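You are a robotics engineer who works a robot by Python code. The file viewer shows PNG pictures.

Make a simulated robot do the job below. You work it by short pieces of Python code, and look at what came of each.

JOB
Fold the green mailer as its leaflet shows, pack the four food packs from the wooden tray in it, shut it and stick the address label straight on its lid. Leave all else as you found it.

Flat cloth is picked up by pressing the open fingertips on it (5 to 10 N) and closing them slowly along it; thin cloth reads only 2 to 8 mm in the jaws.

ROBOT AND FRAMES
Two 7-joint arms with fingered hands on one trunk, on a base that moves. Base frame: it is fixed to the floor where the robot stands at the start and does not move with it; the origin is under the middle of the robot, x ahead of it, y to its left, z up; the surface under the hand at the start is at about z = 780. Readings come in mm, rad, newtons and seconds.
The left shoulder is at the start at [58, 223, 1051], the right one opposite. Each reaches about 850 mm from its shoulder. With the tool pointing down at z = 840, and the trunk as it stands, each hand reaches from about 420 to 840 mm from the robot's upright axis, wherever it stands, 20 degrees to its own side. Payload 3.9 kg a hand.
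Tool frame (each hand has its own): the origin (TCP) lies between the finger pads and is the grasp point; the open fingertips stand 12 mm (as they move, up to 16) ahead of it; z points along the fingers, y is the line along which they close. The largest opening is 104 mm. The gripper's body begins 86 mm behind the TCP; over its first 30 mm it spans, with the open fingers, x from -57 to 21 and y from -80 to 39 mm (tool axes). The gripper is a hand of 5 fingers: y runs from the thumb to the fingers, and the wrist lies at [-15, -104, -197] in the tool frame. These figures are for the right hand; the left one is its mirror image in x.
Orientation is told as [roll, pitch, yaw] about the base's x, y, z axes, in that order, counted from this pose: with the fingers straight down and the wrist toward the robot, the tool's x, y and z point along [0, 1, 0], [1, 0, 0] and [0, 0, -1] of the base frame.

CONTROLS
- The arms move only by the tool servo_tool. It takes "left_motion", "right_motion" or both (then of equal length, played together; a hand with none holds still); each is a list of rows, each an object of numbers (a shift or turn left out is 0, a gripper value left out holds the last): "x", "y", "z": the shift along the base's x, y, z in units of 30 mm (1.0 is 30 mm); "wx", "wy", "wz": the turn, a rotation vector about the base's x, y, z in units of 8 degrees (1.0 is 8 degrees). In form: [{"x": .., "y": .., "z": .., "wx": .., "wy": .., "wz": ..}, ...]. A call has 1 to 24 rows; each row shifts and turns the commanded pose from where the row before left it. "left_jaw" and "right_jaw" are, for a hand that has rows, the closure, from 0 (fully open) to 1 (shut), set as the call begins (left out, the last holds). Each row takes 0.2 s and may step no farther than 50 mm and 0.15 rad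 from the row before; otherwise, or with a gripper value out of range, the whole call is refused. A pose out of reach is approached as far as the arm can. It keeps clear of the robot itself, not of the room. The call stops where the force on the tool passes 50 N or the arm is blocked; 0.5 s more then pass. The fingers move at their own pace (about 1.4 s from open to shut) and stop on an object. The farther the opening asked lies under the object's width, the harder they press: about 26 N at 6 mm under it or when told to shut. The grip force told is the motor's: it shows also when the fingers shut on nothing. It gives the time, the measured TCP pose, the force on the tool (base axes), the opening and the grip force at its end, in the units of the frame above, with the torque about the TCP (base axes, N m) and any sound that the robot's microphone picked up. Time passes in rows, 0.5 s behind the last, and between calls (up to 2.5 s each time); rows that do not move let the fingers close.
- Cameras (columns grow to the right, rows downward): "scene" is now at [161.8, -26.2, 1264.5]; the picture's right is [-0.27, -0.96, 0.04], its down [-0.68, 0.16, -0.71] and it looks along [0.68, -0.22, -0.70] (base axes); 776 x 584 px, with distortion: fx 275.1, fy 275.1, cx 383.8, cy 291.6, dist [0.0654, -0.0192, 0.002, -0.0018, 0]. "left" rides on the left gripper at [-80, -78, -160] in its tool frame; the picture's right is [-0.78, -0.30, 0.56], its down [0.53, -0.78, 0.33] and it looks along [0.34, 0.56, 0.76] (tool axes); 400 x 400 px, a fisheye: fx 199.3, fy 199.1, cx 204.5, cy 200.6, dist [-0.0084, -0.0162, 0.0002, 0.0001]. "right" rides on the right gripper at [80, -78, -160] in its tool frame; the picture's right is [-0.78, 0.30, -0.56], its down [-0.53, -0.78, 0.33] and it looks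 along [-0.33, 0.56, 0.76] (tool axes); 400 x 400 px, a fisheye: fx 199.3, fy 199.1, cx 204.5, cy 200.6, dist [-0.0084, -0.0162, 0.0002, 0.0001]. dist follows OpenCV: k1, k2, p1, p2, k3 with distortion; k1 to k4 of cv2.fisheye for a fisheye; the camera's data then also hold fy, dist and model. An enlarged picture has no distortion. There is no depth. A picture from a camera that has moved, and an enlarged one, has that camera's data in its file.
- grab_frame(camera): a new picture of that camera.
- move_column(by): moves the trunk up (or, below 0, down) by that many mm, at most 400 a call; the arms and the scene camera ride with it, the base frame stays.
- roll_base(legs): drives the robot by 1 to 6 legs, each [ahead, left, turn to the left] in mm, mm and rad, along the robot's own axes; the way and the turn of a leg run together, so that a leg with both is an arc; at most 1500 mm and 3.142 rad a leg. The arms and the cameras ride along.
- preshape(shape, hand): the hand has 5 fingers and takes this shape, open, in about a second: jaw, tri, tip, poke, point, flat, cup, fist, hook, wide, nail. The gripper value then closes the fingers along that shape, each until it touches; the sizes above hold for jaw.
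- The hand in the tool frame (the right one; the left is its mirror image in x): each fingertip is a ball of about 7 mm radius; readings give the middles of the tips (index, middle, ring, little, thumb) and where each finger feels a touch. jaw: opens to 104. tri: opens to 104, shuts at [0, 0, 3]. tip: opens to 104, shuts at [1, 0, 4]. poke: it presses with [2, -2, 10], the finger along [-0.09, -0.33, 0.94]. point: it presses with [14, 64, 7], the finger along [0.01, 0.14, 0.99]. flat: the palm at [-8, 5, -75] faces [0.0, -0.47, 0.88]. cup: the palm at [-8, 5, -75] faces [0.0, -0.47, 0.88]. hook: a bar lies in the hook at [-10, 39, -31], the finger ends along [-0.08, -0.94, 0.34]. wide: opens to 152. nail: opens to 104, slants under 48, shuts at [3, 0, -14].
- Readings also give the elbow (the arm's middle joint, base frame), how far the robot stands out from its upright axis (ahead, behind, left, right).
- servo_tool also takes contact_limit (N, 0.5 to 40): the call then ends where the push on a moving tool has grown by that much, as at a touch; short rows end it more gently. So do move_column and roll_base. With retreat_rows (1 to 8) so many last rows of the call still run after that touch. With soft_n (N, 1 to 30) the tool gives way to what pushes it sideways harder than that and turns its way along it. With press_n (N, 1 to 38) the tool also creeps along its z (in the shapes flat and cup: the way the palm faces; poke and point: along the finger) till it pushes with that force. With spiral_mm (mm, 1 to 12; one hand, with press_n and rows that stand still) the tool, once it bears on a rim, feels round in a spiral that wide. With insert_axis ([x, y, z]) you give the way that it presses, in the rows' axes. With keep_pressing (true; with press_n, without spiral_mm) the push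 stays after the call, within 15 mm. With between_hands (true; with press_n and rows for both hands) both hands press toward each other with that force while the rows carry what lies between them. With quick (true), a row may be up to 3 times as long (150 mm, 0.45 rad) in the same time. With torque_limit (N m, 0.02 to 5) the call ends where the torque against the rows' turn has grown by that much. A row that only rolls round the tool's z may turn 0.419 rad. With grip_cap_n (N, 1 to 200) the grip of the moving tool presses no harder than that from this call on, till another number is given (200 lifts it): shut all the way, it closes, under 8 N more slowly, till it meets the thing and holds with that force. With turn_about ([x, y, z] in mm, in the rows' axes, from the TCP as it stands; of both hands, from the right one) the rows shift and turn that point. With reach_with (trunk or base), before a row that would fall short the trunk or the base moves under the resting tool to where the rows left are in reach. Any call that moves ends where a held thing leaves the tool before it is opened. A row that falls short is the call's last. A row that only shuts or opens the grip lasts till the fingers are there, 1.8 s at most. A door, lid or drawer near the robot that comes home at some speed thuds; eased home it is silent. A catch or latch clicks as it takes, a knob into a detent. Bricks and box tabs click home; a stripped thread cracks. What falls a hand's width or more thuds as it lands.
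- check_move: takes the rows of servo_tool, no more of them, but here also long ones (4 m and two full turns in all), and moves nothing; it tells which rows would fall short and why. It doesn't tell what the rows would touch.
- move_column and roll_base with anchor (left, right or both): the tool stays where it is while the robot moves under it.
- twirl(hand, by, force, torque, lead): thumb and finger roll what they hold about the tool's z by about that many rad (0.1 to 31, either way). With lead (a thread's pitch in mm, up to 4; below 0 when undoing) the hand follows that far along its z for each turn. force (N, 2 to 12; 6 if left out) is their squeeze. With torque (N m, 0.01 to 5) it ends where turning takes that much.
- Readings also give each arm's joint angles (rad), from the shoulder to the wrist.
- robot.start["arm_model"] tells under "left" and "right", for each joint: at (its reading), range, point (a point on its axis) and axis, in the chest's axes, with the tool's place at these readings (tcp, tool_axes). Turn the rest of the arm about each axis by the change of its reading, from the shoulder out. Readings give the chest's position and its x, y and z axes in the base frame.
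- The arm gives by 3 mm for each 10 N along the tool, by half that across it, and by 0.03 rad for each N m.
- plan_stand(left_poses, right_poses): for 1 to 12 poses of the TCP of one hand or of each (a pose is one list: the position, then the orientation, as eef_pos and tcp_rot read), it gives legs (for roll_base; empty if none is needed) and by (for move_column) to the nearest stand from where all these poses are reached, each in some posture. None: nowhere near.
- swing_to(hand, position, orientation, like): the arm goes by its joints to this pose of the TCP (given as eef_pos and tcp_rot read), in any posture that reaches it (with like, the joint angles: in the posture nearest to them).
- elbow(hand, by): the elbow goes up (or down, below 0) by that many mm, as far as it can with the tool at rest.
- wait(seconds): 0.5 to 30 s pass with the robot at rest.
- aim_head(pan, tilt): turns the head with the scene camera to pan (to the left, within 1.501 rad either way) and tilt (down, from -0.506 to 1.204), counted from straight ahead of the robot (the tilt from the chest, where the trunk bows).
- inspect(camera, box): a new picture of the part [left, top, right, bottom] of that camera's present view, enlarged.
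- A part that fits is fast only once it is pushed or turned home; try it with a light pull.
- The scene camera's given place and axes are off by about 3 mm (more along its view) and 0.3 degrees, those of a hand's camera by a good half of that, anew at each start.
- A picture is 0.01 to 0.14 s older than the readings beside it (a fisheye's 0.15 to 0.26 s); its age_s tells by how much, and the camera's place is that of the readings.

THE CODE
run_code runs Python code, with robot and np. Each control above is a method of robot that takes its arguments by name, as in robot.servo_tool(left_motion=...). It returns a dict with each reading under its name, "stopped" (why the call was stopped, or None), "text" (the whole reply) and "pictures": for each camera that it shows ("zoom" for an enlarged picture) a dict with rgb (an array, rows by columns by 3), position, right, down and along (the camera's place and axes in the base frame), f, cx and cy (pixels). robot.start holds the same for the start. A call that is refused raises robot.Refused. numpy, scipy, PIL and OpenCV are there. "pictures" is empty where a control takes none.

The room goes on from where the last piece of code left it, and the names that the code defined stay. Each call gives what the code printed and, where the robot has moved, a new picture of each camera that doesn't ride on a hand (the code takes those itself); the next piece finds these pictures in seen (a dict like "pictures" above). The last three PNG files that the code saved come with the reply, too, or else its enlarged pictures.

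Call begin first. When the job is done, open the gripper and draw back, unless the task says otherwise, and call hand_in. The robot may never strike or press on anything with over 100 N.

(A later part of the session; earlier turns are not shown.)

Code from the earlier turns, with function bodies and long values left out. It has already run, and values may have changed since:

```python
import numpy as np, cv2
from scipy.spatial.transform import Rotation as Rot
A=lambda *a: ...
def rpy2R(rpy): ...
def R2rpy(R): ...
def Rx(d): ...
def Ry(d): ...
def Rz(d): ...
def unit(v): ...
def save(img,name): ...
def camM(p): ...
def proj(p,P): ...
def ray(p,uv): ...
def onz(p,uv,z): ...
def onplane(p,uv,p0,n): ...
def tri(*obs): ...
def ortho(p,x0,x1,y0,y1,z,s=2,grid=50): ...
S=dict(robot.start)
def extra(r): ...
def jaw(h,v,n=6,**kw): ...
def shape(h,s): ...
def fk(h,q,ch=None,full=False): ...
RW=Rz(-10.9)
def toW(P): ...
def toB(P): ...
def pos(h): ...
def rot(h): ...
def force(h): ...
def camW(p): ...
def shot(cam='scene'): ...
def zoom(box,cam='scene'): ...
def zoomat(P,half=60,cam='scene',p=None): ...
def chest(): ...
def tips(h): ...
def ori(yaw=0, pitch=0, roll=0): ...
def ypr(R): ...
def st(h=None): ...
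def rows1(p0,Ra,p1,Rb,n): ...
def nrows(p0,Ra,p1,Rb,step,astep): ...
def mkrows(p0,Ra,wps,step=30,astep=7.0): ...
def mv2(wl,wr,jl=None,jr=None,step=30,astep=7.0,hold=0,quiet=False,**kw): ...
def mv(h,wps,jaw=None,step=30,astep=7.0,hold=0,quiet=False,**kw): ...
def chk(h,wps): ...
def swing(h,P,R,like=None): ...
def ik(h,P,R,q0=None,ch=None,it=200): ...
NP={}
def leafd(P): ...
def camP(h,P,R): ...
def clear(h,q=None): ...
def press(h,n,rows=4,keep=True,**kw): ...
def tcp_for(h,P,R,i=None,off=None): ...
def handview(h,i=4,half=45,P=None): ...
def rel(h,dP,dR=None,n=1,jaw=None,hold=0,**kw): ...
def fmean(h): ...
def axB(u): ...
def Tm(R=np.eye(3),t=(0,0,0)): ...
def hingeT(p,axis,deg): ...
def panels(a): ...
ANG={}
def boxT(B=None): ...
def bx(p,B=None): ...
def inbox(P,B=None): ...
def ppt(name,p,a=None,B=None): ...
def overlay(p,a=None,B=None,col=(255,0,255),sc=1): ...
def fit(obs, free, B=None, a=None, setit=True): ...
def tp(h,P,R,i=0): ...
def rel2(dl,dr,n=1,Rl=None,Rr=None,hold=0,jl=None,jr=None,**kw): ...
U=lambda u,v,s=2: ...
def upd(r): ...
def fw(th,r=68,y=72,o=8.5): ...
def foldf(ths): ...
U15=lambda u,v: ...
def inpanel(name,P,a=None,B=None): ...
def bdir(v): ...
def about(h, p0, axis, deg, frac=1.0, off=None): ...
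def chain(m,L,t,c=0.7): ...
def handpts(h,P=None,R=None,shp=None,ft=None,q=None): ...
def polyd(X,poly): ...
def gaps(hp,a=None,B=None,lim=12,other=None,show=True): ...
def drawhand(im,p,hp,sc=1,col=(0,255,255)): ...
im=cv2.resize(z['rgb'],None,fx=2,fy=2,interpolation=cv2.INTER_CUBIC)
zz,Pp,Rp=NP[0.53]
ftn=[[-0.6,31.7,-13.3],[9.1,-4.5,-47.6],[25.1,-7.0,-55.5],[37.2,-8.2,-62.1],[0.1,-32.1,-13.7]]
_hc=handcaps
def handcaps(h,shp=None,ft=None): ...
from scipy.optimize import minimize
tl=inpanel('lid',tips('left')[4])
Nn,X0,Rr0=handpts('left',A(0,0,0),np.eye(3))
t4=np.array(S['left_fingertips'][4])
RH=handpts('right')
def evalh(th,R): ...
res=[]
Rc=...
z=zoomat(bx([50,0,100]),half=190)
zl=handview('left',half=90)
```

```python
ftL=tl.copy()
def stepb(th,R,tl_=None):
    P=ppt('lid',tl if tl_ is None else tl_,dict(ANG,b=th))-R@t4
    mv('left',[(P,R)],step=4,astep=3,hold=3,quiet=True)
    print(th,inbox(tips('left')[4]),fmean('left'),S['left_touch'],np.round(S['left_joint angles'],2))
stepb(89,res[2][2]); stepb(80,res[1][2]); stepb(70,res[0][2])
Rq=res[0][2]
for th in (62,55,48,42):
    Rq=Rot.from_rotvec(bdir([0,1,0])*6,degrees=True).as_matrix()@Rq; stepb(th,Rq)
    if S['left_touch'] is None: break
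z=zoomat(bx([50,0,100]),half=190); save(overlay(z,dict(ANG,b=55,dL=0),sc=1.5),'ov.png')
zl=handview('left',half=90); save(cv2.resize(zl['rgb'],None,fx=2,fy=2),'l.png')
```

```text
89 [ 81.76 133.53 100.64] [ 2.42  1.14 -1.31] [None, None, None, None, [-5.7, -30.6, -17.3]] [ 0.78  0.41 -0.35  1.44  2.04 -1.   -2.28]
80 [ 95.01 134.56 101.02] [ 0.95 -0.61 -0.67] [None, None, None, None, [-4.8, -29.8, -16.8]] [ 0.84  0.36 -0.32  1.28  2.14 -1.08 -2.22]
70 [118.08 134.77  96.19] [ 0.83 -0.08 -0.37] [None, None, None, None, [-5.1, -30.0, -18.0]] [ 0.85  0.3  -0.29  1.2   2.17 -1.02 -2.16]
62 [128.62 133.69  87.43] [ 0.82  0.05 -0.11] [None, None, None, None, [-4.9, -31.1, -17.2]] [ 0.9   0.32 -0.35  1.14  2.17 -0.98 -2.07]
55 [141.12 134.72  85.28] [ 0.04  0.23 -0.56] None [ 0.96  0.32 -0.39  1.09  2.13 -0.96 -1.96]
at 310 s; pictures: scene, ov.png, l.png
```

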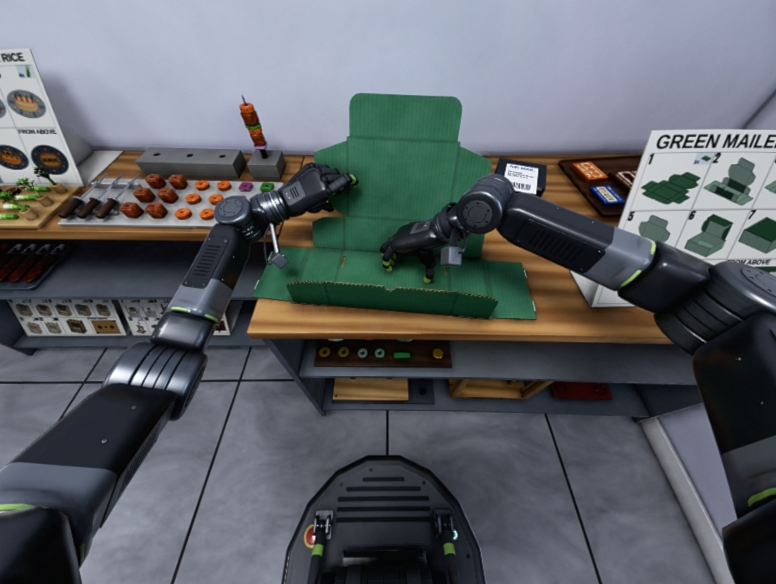

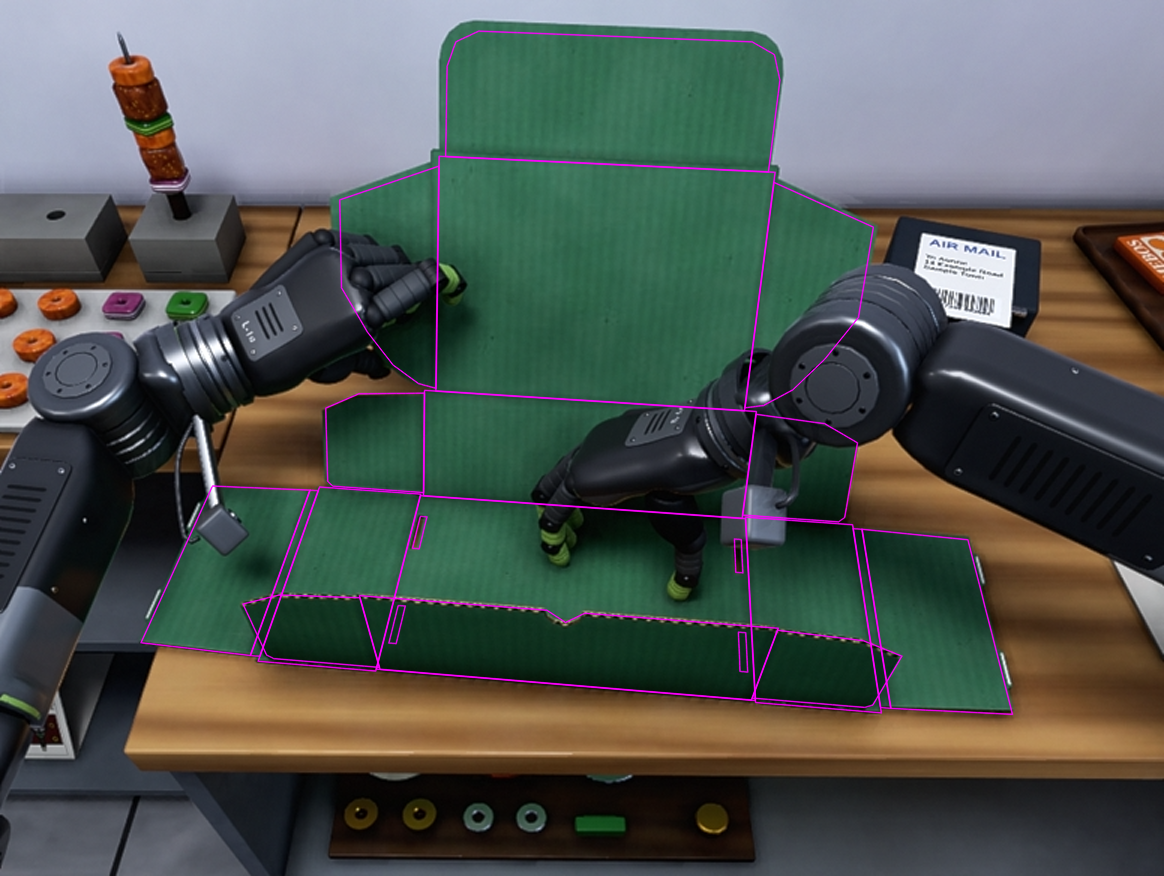

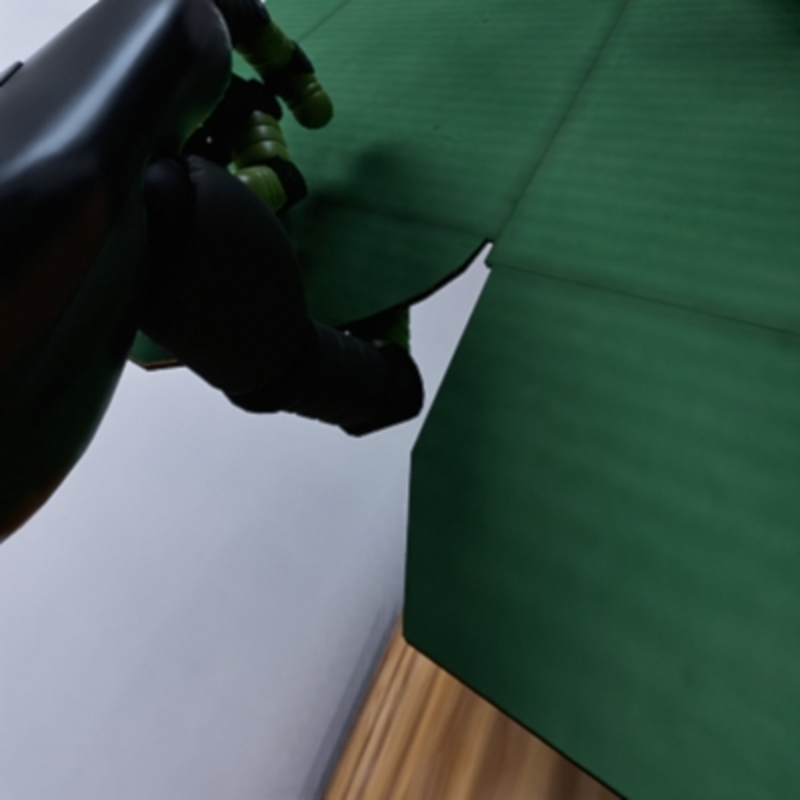

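```python
ANG.update(b=57,dL=2,lid=0)
def ldir(v,name='lid',a=None): return (boxT()@panels(ANG if a is None else a)[name][0])[:3,:3]@np.array(v,float)
P0=pos('left'); W1=P0+ldir([-7,30,-2]); W2=W1+ldir([5,50,0]); W3=W2+A(-40,20,60)
for Pw in (P0,(P0+W1)/2,W1,(W1+W2)/2,W2,W3): print(gaps(handpts('left',Pw),lim=6))
mv('left',[(W1,None),(W2,None)],step=6,contact_limit=3)
mv('left',[(W3,ori(-70,20))],step=15)
shape('left','point'); robot.wait(seconds=1); upd(robot.wait(seconds=0.5)); print(S['left_fingertips'])
def chest_at(dx=0,dy=0,dz=0,dyaw=0):
    c,Rc=chest(); o=toW(list(S['robot x, y, heading'][:2])+[0])
    return o+Rz(dyaw)@(c-o)+A(dx,dy,dz),Rz(dyaw)@Rc
t0=np.array(S['left_fingertips'][0])
def Rb(): return boxT()[:3,:3]
ftj=[[6,30,4],[-11,30,4],[-27,31,0],[-42,30,-15],[0,-31,3]]
PR=bx([-70,65,13]); RR=Rb()@ori(0,-2)
print('hold',gaps(handpts('right',PR,RR,'jaw',ftj),dict(ANG,b=128),lim=25), ik('right',PR,RR,ch=chest_at(50))[:2])
RH=handpts('right',PR,RR,'jaw',ftj)
for th in (57,75,90,110,128):
    a=dict(ANG,b=th)
    R=Rb()@Ry(max(90-th,0) if th<90 else (90-th)*0.3)@ori(-97,18)
    P=ppt('b',(148,95,-8.3),a)-R@t0
    q,e1,e2,pts=ik('left',P,R,ch=chest_at(50))
    print(th,gaps(handpts('left',P,R),a,lim=15,other=RH),q.round(2),round(e1,1),round(e2,1),pts[3].round(),pts[5].round())
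```

```text
thumbD-dL:-2.9, thumbP-dL:2.4
thumbD-dL:-1.4, thumbP-ebL:5.2




left pos [626.6 195.3 885. ] ypr [-61.   63.4  29.4] F [ 1.4 -0.  -0.2] w 52.3 ff 0.0 nail q [ 1.    0.39 -0.31  0.92  2.18 -1.15 -2.01] elb [230. 384. 866.]
left pos [585.4 213.3 947.1] ypr [-70.2  20.2   0.2] F [-0.6 -0.7 -1. ] w 52.3 ff 0.1 nail q [ 1.46  0.58 -0.8   1.05  1.82 -1.32 -0.9 ] elb [264. 433. 992.]
[[-14.5, 63.2, -0.2], [10.0, -7.5, -58.4], [24.5, -11.2, -62.5], [37.0, -10.9, -65.8], [-16.9, 30.5, -27.1]]
hold indexD-floor:-0.2, middleD-floor:-0.2, indexD-table:2.5, middleD-table:2.5, ringD-floor:3.7, thumbD-table:5.3, ringD-table:6.4, palm-f:9.6, thumbC-f:10.2 (array([ 1.32,  0.14, -1.41,  1.98,  0.6 , -1.93,  1.67]), np.float64(0.03073194887665717))
57 indexD-b:0.1, indexD-lid:1.9, indexM-lid:2.3, thumbD-dL:3.6, indexM-b:3.7, thumbD-ebL:4.8, indexM-dL:6.2, thumbP-ebL:6.3, indexP-dL:6.7 [ 1.53  0.1  -0.87  0.06  1.84 -1.93 -1.38] 65.9 5.6 [354. 313. 980.] [656. 314. 946.]
75 indexD-b:0.1, indexD-lid:1.9, indexM-lid:2.3, thumbD-dL:3.6, indexM-b:3.7, thumbD-ebL:4.8, indexM-dL:6.2, thumbP-ebL:6.3, indexP-dL:6.7 [ 1.57  0.1  -0.9   0.06  1.84 -1.84 -1.61] 21.5 2.0 [357. 314. 993.] [659. 313. 969.]
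90 indexD-b:0.1, indexD-lid:1.9, indexM-lid:2.3, thumbD-dL:3.6, indexM-b:3.7, thumbD-ebL:4.8, indexM-dL:6.2, thumbP-ebL:6.3, indexP-dL:6.7 [ 1.4   0.35 -0.88  0.71  1.9  -1.63 -1.49] 0.1 0.0 [338. 365. 966.] [637. 317. 985.]
110 indexD-b:0.1, indexD-lid:3.9, indexM-lid:6.2, indexM-b:6.8, thumbD-dL:7.3, thumbD-ebL:7.4, thumbP-ebL:7.8, indexM-dL:10.9, thumbD-b:11.2 [ 1.29  0.49 -0.85  1.04  1.89 -1.52 -1.42] 0.2 0.0 [312. 407. 941.] [599. 321. 989.]
128 indexD-b:0.1, indexD-lid:4.8, thumbP-ebL:8.9, indexM-lid:9.3, indexM-b:9.5, thumbD-ebL:9.6, thumbD-dL:10.6, indexD-dL:13.0, thumbD-b:13.3 [ 1.2   0.58 -0.82  1.25  1.88 -1.43 -1.41] 0.1 0.0 [289. 433. 925.] [566. 324. 984.]
at 319 s; pictures: scene
```

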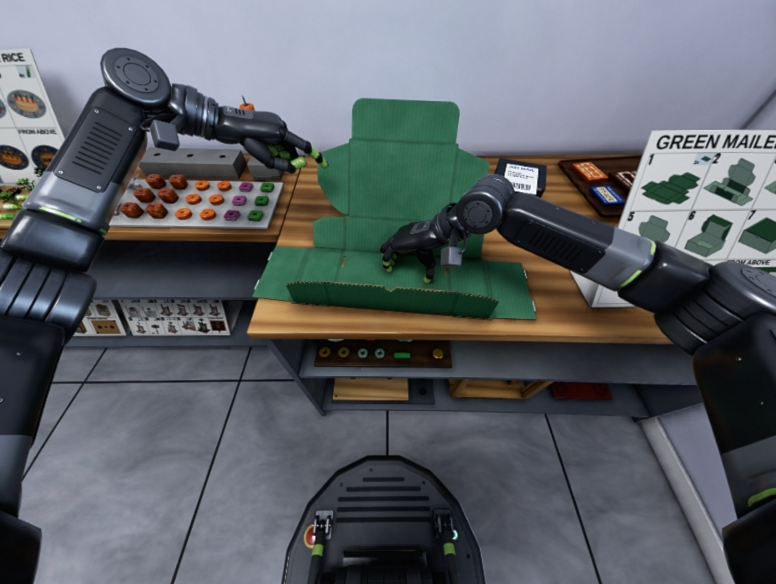

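```python
def pushpose(th,y=98,yaw=-95,pitch=18):
    a=dict(ANG,b=th)
    R=Rb()@Ry(max(90-th,0) if th<90 else (90-th)*0.3)@ori(yaw,pitch)
    return ppt('b',(148,y,-8.3),a)-R@t0,R
PR=bx([-70,55,13])
for dx,dy,dyaw in [(70,60,-12),(70,100,-18),(50,120,-22),(85,60,-15)]:
    ch=chest_at(dx,dy,0,dyaw); print(dx,dy,dyaw)
    q,e1,e2,pts=ik('right',PR,RR,ch=ch); print('  R',q.round(2),round(e1,1),pts[3].round(),pts[5].round())
    for th in (50,90,128):
        q,e1,e2,pts=ik('left',*pushpose(th),ch=ch); print('  L',th,q.round(2),round(e1,1),pts[3].round(),pts[5].round())
r=robot.plan_stand(left_poses=[[float(x) for x in np.r_[toB(P),R2rpy(RW@R)]] for P,R in (pushpose(50),pushpose(128))],right_poses=[[float(x) for x in np.r_[toB(PR),R2rpy(RW@RR)]]]); print(r['text'])
```

```text
70 60 -12
  R [ 1.33  0.16 -1.44  2.06  0.61 -1.85  1.57] 0.0 [ 302. -218.  932.] [301.  78. 995.]
  L 50 [ 1.47  0.23 -0.79  0.06  1.85 -1.95 -1.24] 25.4 [418. 336. 963.] [717. 316. 914.]
  L 90 [ 1.16  0.71 -0.78  1.27  1.93 -1.41 -1.18] 0.0 [367. 462. 929.] [630. 323. 985.]
  L 128 [ 1.    0.87 -0.74  1.63  1.88 -1.2  -1.19] 0.0 [325. 512. 920.] [559. 330. 983.]
70 100 -18
  R [ 1.34  0.19 -1.45  2.07  0.63 -1.77  1.47] 0.1 [ 264. -217.  936.] [301.  78. 995.]
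  L 50 [ 1.46  0.28 -0.77  0.06  1.86 -1.92 -1.24] 7.3 [443. 334. 970.] [738. 314. 905.]
  L 90 [ 1.1   0.8  -0.76  1.39  1.93 -1.32 -1.1 ] 0.1 [386. 493. 928.] [630. 323. 985.]
  L 128 [ 0.95  0.96 -0.72  1.73  1.86 -1.1  -1.1 ] 0.2 [350. 541. 926.] [559. 330. 983.]
50 120 -22
  R [ 1.37  0.17 -1.44  1.98  0.65 -1.67  1.38] 0.0 [ 224. -211.  944.] [301.  78. 995.]
  L 50 [ 1.47  0.33 -0.72  0.06  1.82 -1.91 -1.23] 13.9 [434. 350. 962.] [730. 315. 908.]
  L 90 [ 1.1   0.84 -0.74  1.36  1.93 -1.31 -1.1 ] 0.1 [386. 495. 931.] [630. 323. 985.]
  L 128 [ 0.93  0.99 -0.71  1.7   1.87 -1.07 -1.1 ] 0.1 [352. 545. 931.] [559. 330. 983.]
85 60 -15
  R [ 1.32  0.11 -1.46  2.07  0.61 -1.86  1.57] 0.0 [ 304. -218.  929.] [301.  78. 995.]
  L 50 [ 1.44  0.31 -0.87  0.13  1.96 -1.95 -1.23] 3.4 [449. 309. 976.] [743. 312. 903.]
  L 90 [ 1.08  0.83 -0.75  1.42  1.96 -1.36 -1.13] 0.2 [377. 480. 928.] [630. 323. 985.]
  L 128 [ 0.92  0.99 -0.7   1.75  1.91 -1.13 -1.16] 0.0 [336. 527. 928.] [559. 330. 983.]
legs: [[75.0, 75.0, 0.0], [0.0, 0.0, -0.524]]
by: -100.0
at 319 s; pictures: scene
```

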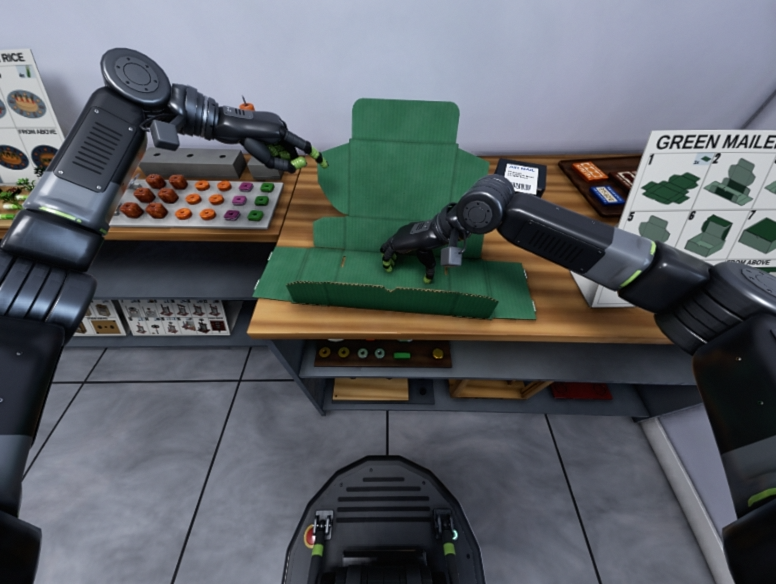

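```python
def pushpose(th,al,y,yaw,roll,pitch=18,o=8.3):
    a=dict(ANG,b=th); R=Rb()@Ry(roll)@ori(yaw,pitch)
    return ppt('lid',(al,y,-o),a)-R@t0,R
PATH=[(57,228,215,-78,18,18,22),(57,228,162,-78,18,18,18),(70,225,160,-84,12,18,10),(85,215,150,-92,4,18,8.3),(90,195,115,-96,0,18,8.3),(92,170,92,-96,0,18,8.3),(110,165,92,-96,-6,18,8.3),(128,165,92,-96,-12,18,8.3)]
RH=handpts('right',PR,RR,'jaw',ftj)
for dx,dy,dyaw in [(60,40,-8)]:
    ch=chest_at(dx,dy,0,dyaw)
    q,e1,e2,pts=ik('right',PR,RR,ch=ch); print('  R',q.round(2),round(e1,1),pts[3].round(),pts[5].round())
    for p in PATH:
        P,R=pushpose(*p); q,e1,e2,pts=ik('left',P,R,ch=ch)
        print(p[0],gaps(handpts('left',P,R),dict(ANG,b=p[0]),lim=8,other=RH),q.round(2),round(e1,1),pts[3].round(),pts[5].round())
```

```text
R [ 1.33  0.16 -1.43  2.04  0.61 -1.87  1.6 ] 0.0 [ 313. -218.  932.] [301.  78. 995.]
57  [ 1.69  0.35 -0.82  0.06  1.72 -1.8  -1.43] 11.1 [ 396.  382. 1032.] [ 694.  436. 1031.]
57 indexP-dL:2.6, indexM-dL:3.5 [ 1.58  0.41 -0.89  0.34  1.87 -1.7  -1.2 ] 0.2 [ 398.  369. 1023.] [ 700.  385. 1030.]
70 indexP-dL:1.2, indexM-dL:2.0, indexD-dL:3.1 [ 1.46  0.57 -0.83  0.76  1.93 -1.66 -1.12] 0.1 [376. 422. 993.] [ 673.  386. 1046.]
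85 indexD-dL:1.4, indexM-dL:3.1, thumbD-dL:3.3, indexP-dL:6.4 [ 1.37  0.65 -0.79  1.01  1.97 -1.63 -1.18] 0.0 [360. 447. 974.] [ 645.  376. 1048.]
90 indexD-dL:0.2, indexD-lid:0.3, indexM-dL:2.5, thumbD-dL:3.0, indexM-lid:4.3, indexP-dL:7.1 [ 1.32  0.62 -0.8   1.1   1.95 -1.57 -1.22] 0.0 [359. 439. 959.] [ 635.  339. 1032.]
92 indexD-lid:0.1, thumbD-dL:2.7, indexM-lid:2.8, indexD-b:6.0, thumbP-dL:7.2, indexP-lid:7.7, indexP-dL:7.8, indexM-dL:7.9 [ 1.27  0.6  -0.82  1.14  1.93 -1.5  -1.22] 0.0 [357. 432. 945.] [ 630.  316. 1007.]
110 indexD-lid:0.1, indexD-b:2.3, thumbD-dL:5.9, indexM-lid:6.1 [ 1.18  0.7  -0.79  1.37  1.91 -1.39 -1.21] 0.0 [333. 464. 931.] [ 589.  320. 1005.]
128 indexD-lid:0.1, indexD-b:2.3 [ 1.08  0.79 -0.76  1.57  1.88 -1.28 -1.22] 0.0 [309. 490. 922.] [550. 324. 997.]
at 319 s; pictures: none, as the robot has not moved
```

```python
def drive(x,y,yaw,**kw):
    o=toW(list(S['robot x, y, heading'][:2])+[0]); hd=np.degrees(S['robot x, y, heading'][2])+10.9
    d=Rz(-hd)@(A(x,y,0)-o); legs=[]
    if np.linalg.norm(d)>3: legs.append([float(d[0]),float(d[1]),0.])
    if abs(yaw-hd)>0.6: legs.append([0.,0.,float(np.radians(yaw-hd))])
    r=upd(robot.roll_base(legs=legs,**kw)); extra(r)
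    print('base',r['stopped'],toW(list(S['robot x, y, heading'][:2])+[0]).round(1),round(np.degrees(S['robot x, y, heading'][2])+10.9,1)); return r
rel('right',A(0,0,40),n=4)
mv2([(A(520,290,1000),ori(-60,15)),(A(450,330,1040),ori(-50,10))],[(bx([0,-35,130]),ori(55)),(A(390,0,950),ori(15))])
drive(5,85,-10); st(); print(clear('right'))
z=zoomat(bx([50,0,100]),half=210); save(overlay(z,sc=1.5),'ov.png')
```

```text
STOPPED stopped in row 4 (right hand): the held thing left the tool; the commanded pose is now the measured one
left pos [ 448.5  332.3 1043.4] ypr [-49.9   9.9  -0.1] F [ 0.1 -0.1  0.4] w 0.1 ff 0.1 point q [ 1.54  1.09 -0.75  1.68  1.78 -1.44 -0.27] elb [ 152.  548. 1038.]
right pos [389.4   0.7 949.5] ypr [15.  -0.   0.1] F [ 0.2 -0.2 -0.1] w 72.2 ff 0.0 jaw q [ 1.78  0.55 -1.29  2.12  1.14 -1.63  1.25] elb [ 282. -335. 1075.]
base None [ 6.5 83.7  0. ] -10.3
left pos [ 563.4  276.4 1043. ] ypr [-60.2   9.8  -0.1] F [ 0.   0.5 -0.1] w 0.1 ff 0.0 point q [ 1.54  1.09 -0.75  1.68  1.78 -1.44 -0.26] elb [ 311.  546. 1038.]
right pos [445.1 -36.  949. ] ypr [ 4.7 -0.1  0. ] F [ 0.5  0.2 -0.1] w 72.2 ff 0.2 jaw q [ 1.78  0.55 -1.29  2.12  1.14 -1.63  1.25] elb [ 280. -350. 1071.]
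{'upper': (188, 214), 'fore': (190, 236), 'wrist': (313, 239), 'cam': (421, 298)}
at 325 s; pictures: scene, ov.png
```

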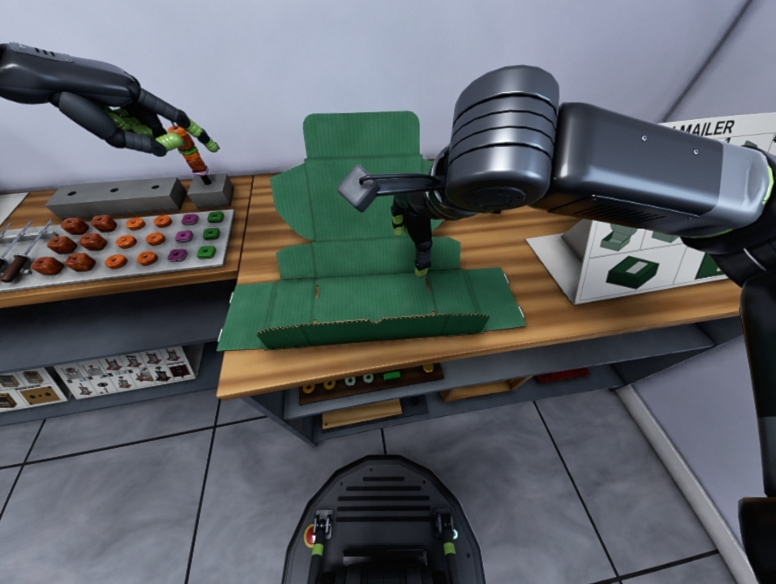

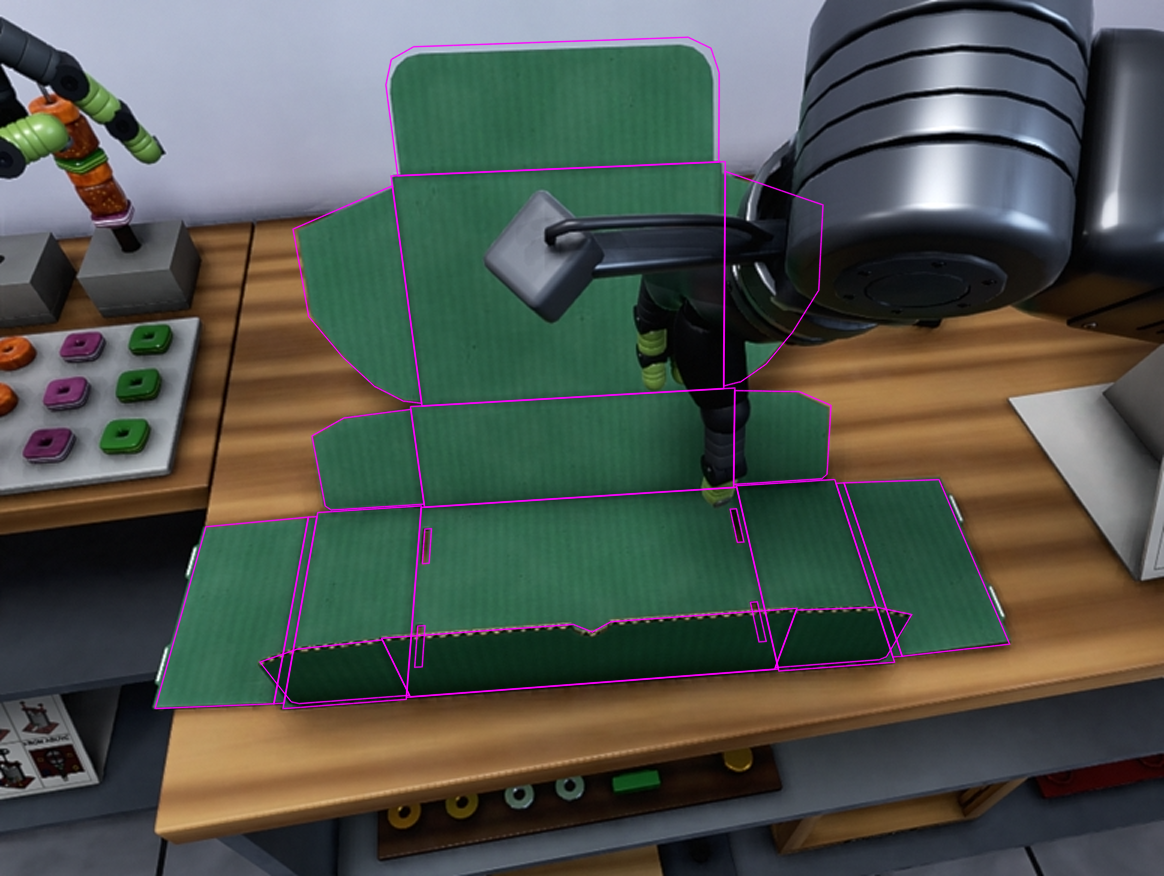

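```python
ANG['b']=55
mv('right',[(bx([-70,55,120]),RR)],jaw=0.45,hold=2)
mv('right',[(bx([-70,55,28]),RR)],step=12,contact_limit=4)
rel('right',A(0,0,-20),n=8,contact_limit=4); press('right',22); print(S['right_touch'])
RH=handpts('right'); print(gaps(RH,dict(ANG,b=130),lim=25))
p=(55,228,250,-74,14,18,24); P,R=pushpose(*p)
mv('left',[(P,R)],step=15); print(gaps(handpts('left'),lim=25))
P,R=pushpose(55,228,162,-78,18,18,22)
mv('left',[(P,R)],step=8,contact_limit=3); print(gaps(handpts('left'),lim=15),S['left_touch'])
z=zoomat(bx([50,40,100]),half=210); save(overlay(z,sc=1.5),'ov.png')
zl=handview('left',0,half=90); save(cv2.resize(zl['rgb'],None,fx=2,fy=2),'l.png')
```

```text
right pos [399.   81.7 903.3] ypr [-5.4 -1.8  0. ] F [0.4 0.2 0.8] w 57.3 ff 0.1 jaw q [ 1.85  0.13 -1.5   2.06  1.12 -1.74  1.79] elb [ 338. -224. 1098.]
right pos [399.5  85.5 808.3] ypr [-5.5 -2.  -0.1] F [ 0.2 -0.6  0.1] w 57.3 ff 0.1 jaw q [ 1.71  0.11 -1.7   2.06  0.9  -1.66  1.88] elb [ 342. -217. 1041.]
STOPPED stopped in row 8 (right hand): the force on the tool changed by as much as was asked; the commanded pose now lies on the row's line, as far along as the tool got
right pos [401.2  83.8 794.9] ypr [-5.8 -0.3  0.2] F [-0.7 -1.6 20. ] w 56.2 ff 0.1 jaw q [ 1.69  0.11 -1.74  2.06  0.84 -1.65  1.9 ] elb [ 341. -217. 1036.]
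[[10.1, 36.8, 10.2], [-9.0, 32.5, 11.2], None, None, None]
indexD-floor:1.7, middleD-floor:1.9, indexD-table:4.4, middleD-table:4.6, ringD-floor:4.9, thumbD-table:5.0, wrist-tuck:6.2, ringD-table:7.6, palm-f:9.2
left pos [672.3 315.3 871. ] ypr [-78.7  14.  -13.4] F [-0.3  0.7 -0.1] w 0.1 ff 0.1 point q [ 1.51  0.65 -0.8   0.49  1.85 -1.7  -1.23] elb [ 394.  430. 1008.]

left pos [662.2 229.2 871.8] ypr [-83.1  14.1 -17.8] F [ 0.3 -0.9 -0.1] w 0.1 ff 0.1 point q [ 1.49  0.54 -0.84  0.58  1.89 -1.67 -1.09] elb [406. 398. 998.]
indexP-dL:4.4, indexM-dL:5.2, indexD-dL:10.9, thumbD-dL:12.0 [[-20.0, 57.1, -40.7], None, None, None, None]
at 343 s; pictures: scene, ov.png, l.png
```

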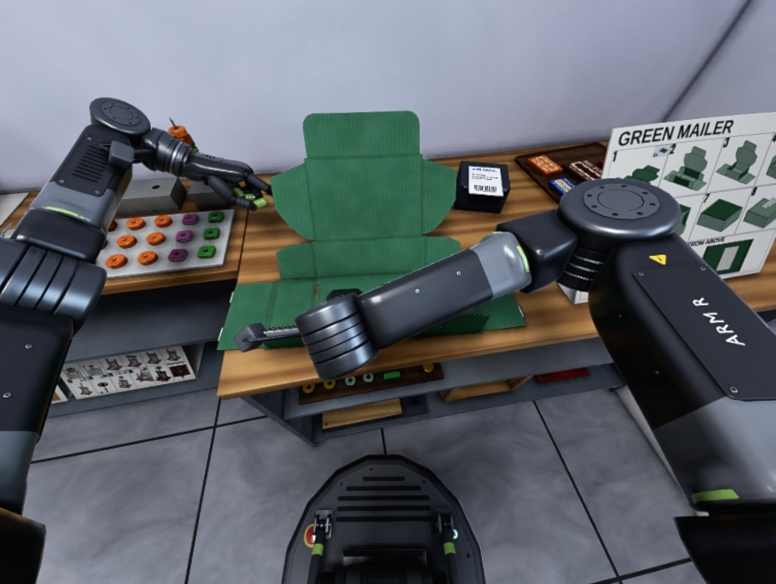

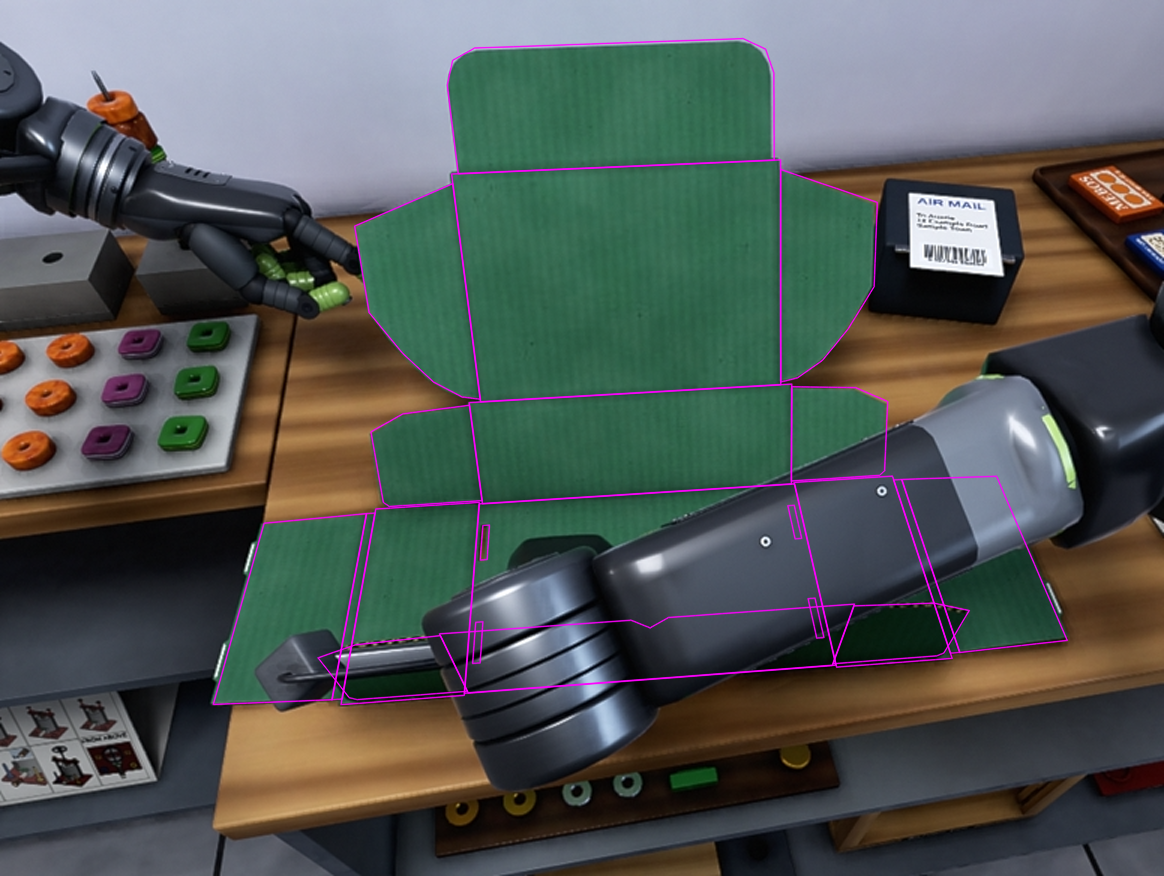

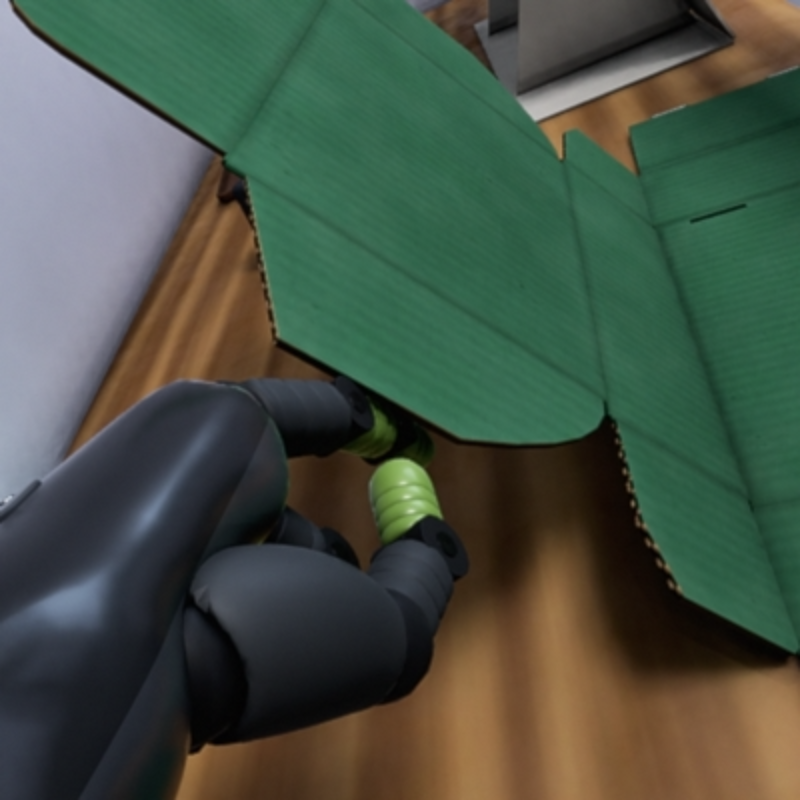

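```python
r=upd(robot.elbow(hand='right',by=-160)); extra(r); print(r['stopped']); st('right')
press('right',22); print(S['right_touch'])
RH=handpts('right',q=S['right_joint angles'])
for th in (120,125,130): print(th,[(k,v) for k,v in gaps(RH,dict(ANG,b=th,lid=4),lim=20,show=False).items() if k[1] not in('floor','table')])
```

```text
None
right pos [399.3  83.3 794.3] ypr [-5.7 -0.2  0. ] F [-6.2 -1.9 23.3] w 56.3 ff 0.0 jaw q [ 1.17  0.08 -1.33  2.06  0.43 -1.99  1.45] elb [ 295. -200.  882.]
right pos [400.3  84.4 795.1] ypr [-5.9 -0.2  0.1] F [-2.9 -3.7 21.5] w 57.6 ff 0.0 jaw q [ 1.17  0.08 -1.33  2.06  0.42 -1.99  1.45] elb [ 299. -202.  880.]
[[9.9, 38.9, 12.4], [-9.3, 34.3, 11.8], None, None, None]
120 [(('littleP', 'f'), 17.1), (('thumbD', 'f'), 16.6), (('palm', 'f'), 8.5), (('thumbC', 'f'), 12.2)]
125 [(('littleP', 'f'), 17.1), (('thumbD', 'f'), 16.6), (('palm', 'f'), 8.5), (('thumbC', 'f'), 12.2), (('wrist', 'tuck'), 18.0)]
130 [(('littleP', 'f'), 17.1), (('thumbD', 'f'), 16.6), (('palm', 'f'), 8.5), (('thumbC', 'f'), 12.2), (('palm', 'lid'), 14.0), (('middleP', 'lid'), 19.4), (('flange', 'tuck'), 11.0), (('wrist', 'tuck'), -7.3), (('fore', 'tuck'), -2.2)]
at 346 s; pictures: scene
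```

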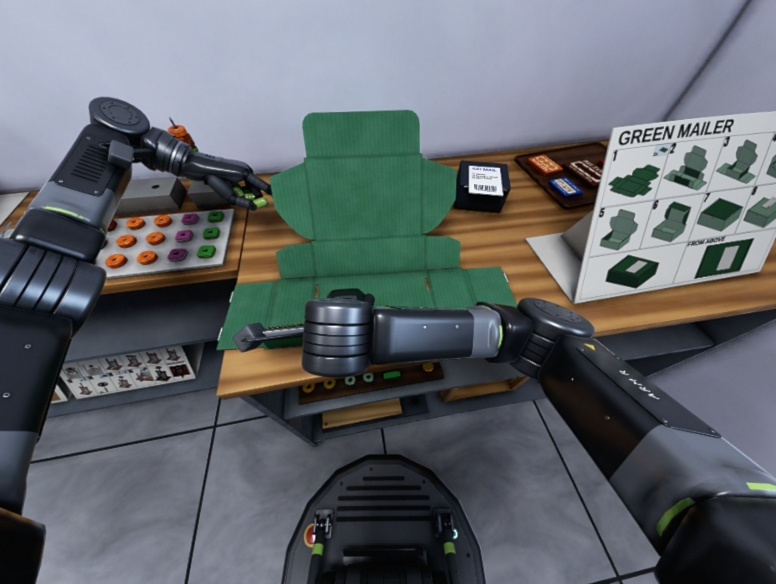

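```python
def runpush(path):
    for p in path:
        mv('left',[pushpose(*p)],step=7,astep=3,hold=2,quiet=True)
        print(p[0],inbox(tips('left')[0]),fmean('left'),S['left_touch'],'R',fmean('right'))
runpush([(70,225,160,-84,12,18,12),(84,215,150,-92,4,18,9),(88,195,115,-97,0,18,8.3),(92,168,92,-97,0,18,8.3),(102,165,92,-97,-3,18,8.3),(112,165,92,-97,-6,18,8.3),(120,165,92,-97,-9,18,8.3),(126,165,92,-97,-12,18,8.3)])
z=zoomat(bx([0,40,120]),half=250); save(overlay(z,dict(ANG,b=126,lid=2),sc=1.5),'ov0.png')
runpush([(115,165,92,-97,-7,18,8.3),(103,165,92,-97,-3,18,8.3),(94,165,92,-97,0,18,8.3),(86,165,92,-97,3,18,10),(78,165,92,-97,8,18,12)])
z=zoomat(bx([50,40,120]),half=230); save(overlay(z,dict(ANG,b=90),sc=1.5),'ov.png')
```

```text
70 [140.68 161.77 131.  ] [ 0.19  0.22 -0.31] [[-20.9, 54.3, -40.4], None, None, None, None] R [-2.35 -1.   22.52]
84 [104.97 148.34 131.83] [ 0.8   0.39 -0.11] [[-21.2, 61.1, -17.5], None, None, None, None] R [-3.32 -1.59 22.32]
88 [ 91.59 116.27 114.96] [ 1.95  0.25 -0.11] [[-21.3, 60.8, -16.1], None, None, None, None] R [-3.56 -1.09 23.15]
92 [86.42 93.47 89.33] [1.68 0.3  0.27] [[-20.3, 62.8, -0.4], None, None, None, None] R [-3.98 -1.07 22.07]
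102 [70.66 91.73 83.98] [2.57 0.13 1.62] [[-19.4, 67.0, 3.7], None, None, None, None] R [-2.94 -0.81 22.29]
112 [56.66 92.43 80.86] [ 2.31 -0.7   0.75] [[-19.0, 67.2, 4.9], None, None, None, None] R [-3.24 -0.82 22.62]
120 [45.9  93.09 77.91] [ 2.34 -0.86  0.15] [[-17.5, 65.8, 5.1], None, None, None, None] R [-2.84 -0.83 22.68]
126 [37.39 92.46 74.48] [ 2.77 -0.62  1.13] [[-19.1, 68.1, 4.9], None, None, None, None] R [-2.76 -0.83 21.78]
115 [50.75 91.8  79.86] [1.38 0.15 0.79] [[-18.9, 66.6, 3.8], None, None, None, None] R [-2.74 -1.54 22.45]
103 [70.31 92.85 85.11] [ 0.68 -0.4  -0.09] [[-19.9, 62.9, 2.0], None, None, None, None] R [-2.41 -0.83 23.04]
94 [83.11 93.38 84.36] [ 0.59  0.38 -0.46] None R [-2.58 -0.84 21.85]
86 [96.22 92.31 83.21] [ 0.11  0.22 -0.28] None R [-2.82 -1.28 22.49]
78 [110.41  93.57  80.14] [ 0.35  0.31 -0.18] None R [-3.42 -0.51 23.46]
at 363 s; pictures: scene, ov0.png, ov.png
```

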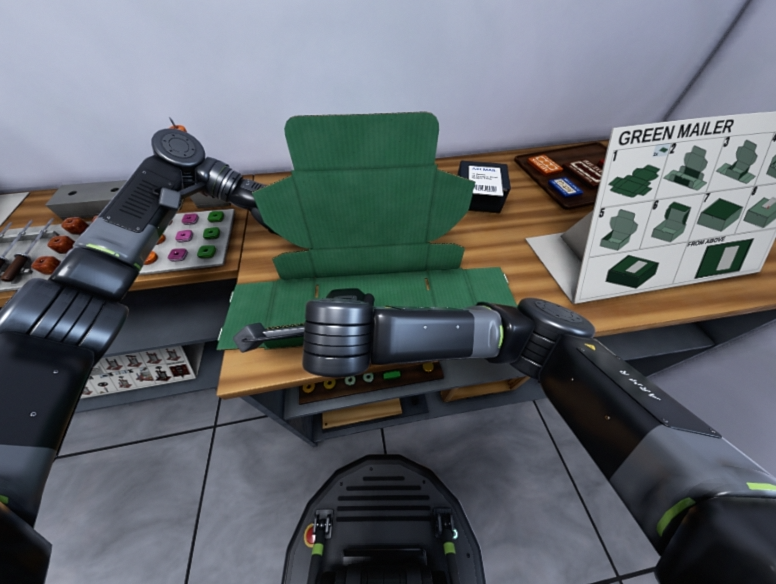

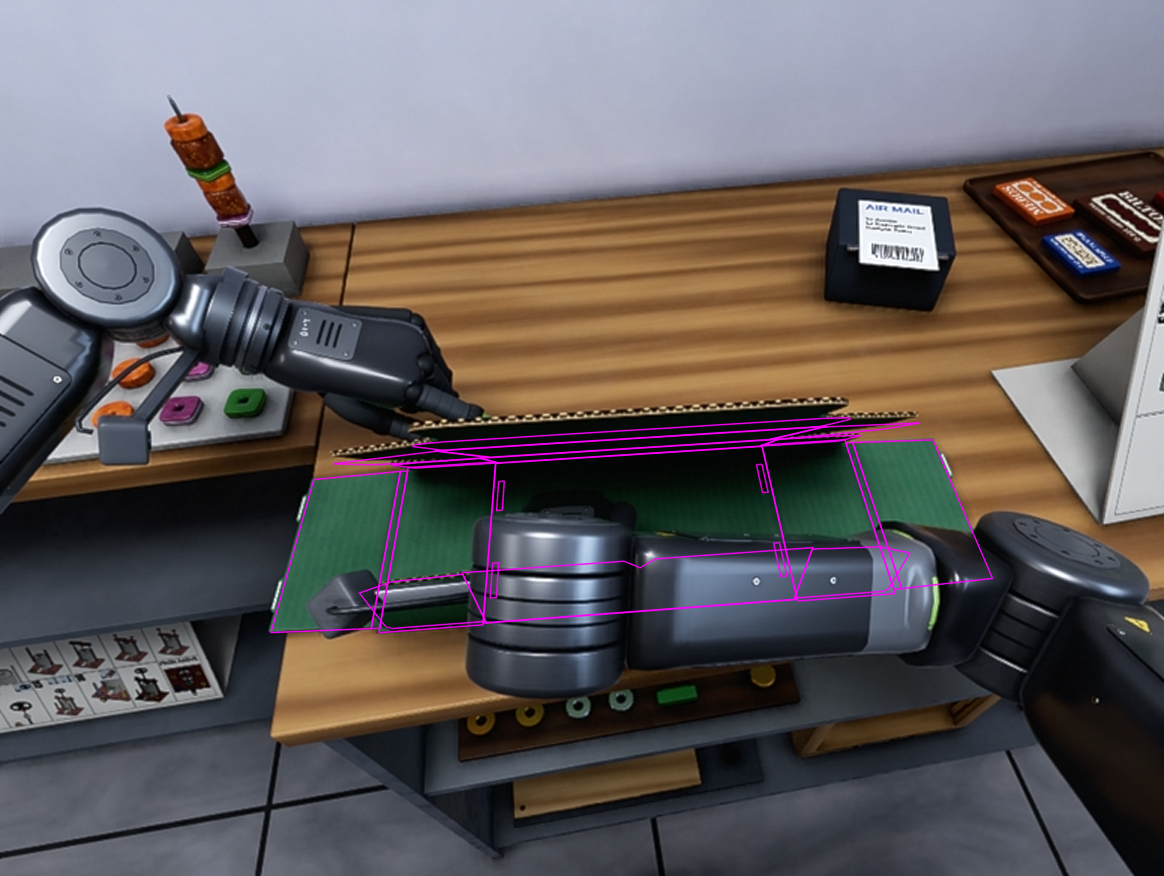

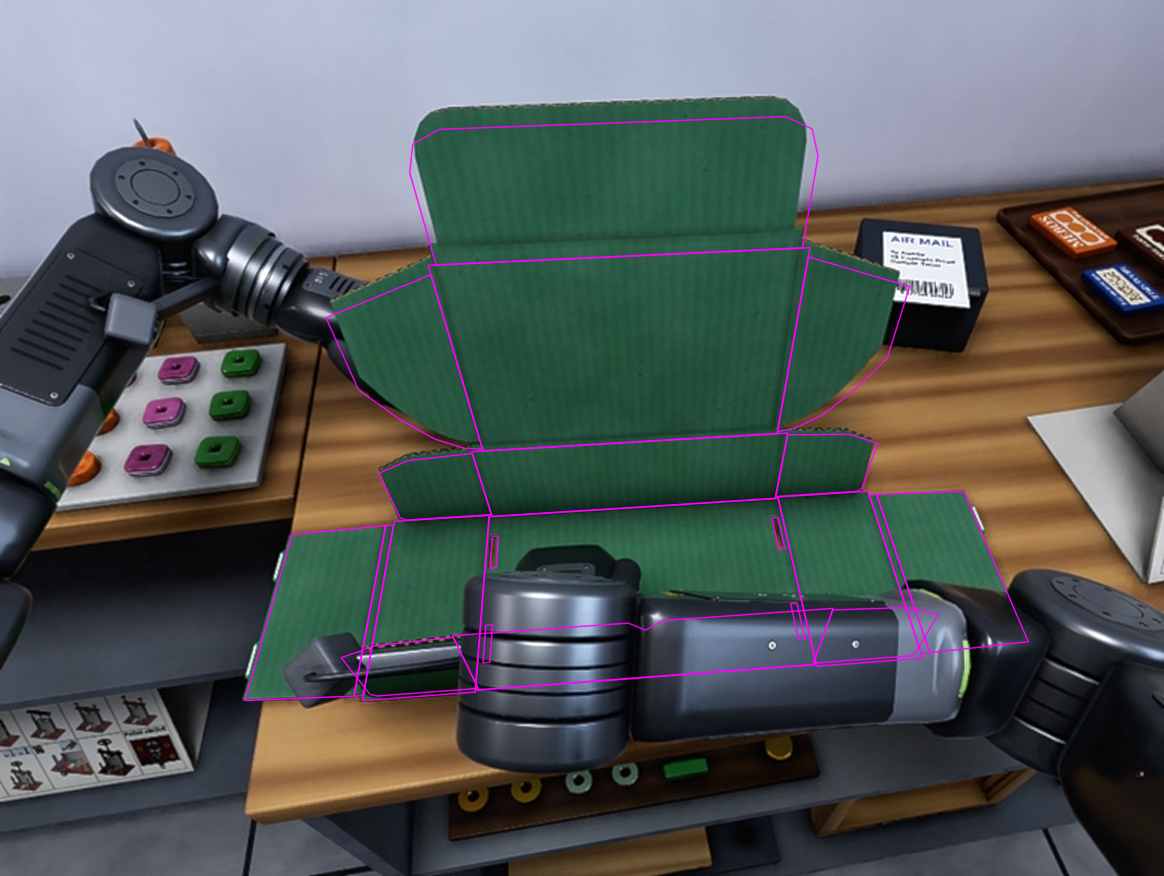

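```python
obs=[(z,'lid',(313,113),U15(427,245)),(z,'lid',(313,-113),U15(805,229)),(z,'b',(158.5,121.5),U15(473,448)),(z,'b',(158.5,-121.5),U15(786,429)),(z,'dR',(283,-182.5),U15(898,269)),(z,'dL',(283,182.5),U15(331,300))]
fit(obs,['b','lid'],a=dict(ANG,b=88,dL=0))
P0=pos('left'); mv('left',[(P0+bdir([5,110,10]),None),(bx([60,270,180]),ori(-80,15))],step=15)
z=zoomat(bx([50,40,120]),half=230); save(overlay(z,sc=1.5),'ov.png')
```

```text
{'b': np.float64(87.0), 'lid': np.float64(-3.4)} res [ 3.5  0.8 -1.8  0.3 -0.9 -0.5  0.3 -0.2  2.   1.3  0.9 -1. ]
left pos [548.9 285.4 960.8] ypr [-79.8  14.9   0.1] F [-0.6 -0.3 -0.1] w 96.1 ff 0.0 point q [ 1.22  1.12 -0.63  1.62  2.01 -1.4  -0.77] elb [294. 555. 993.]
at 367 s; pictures: scene, ov.png
```

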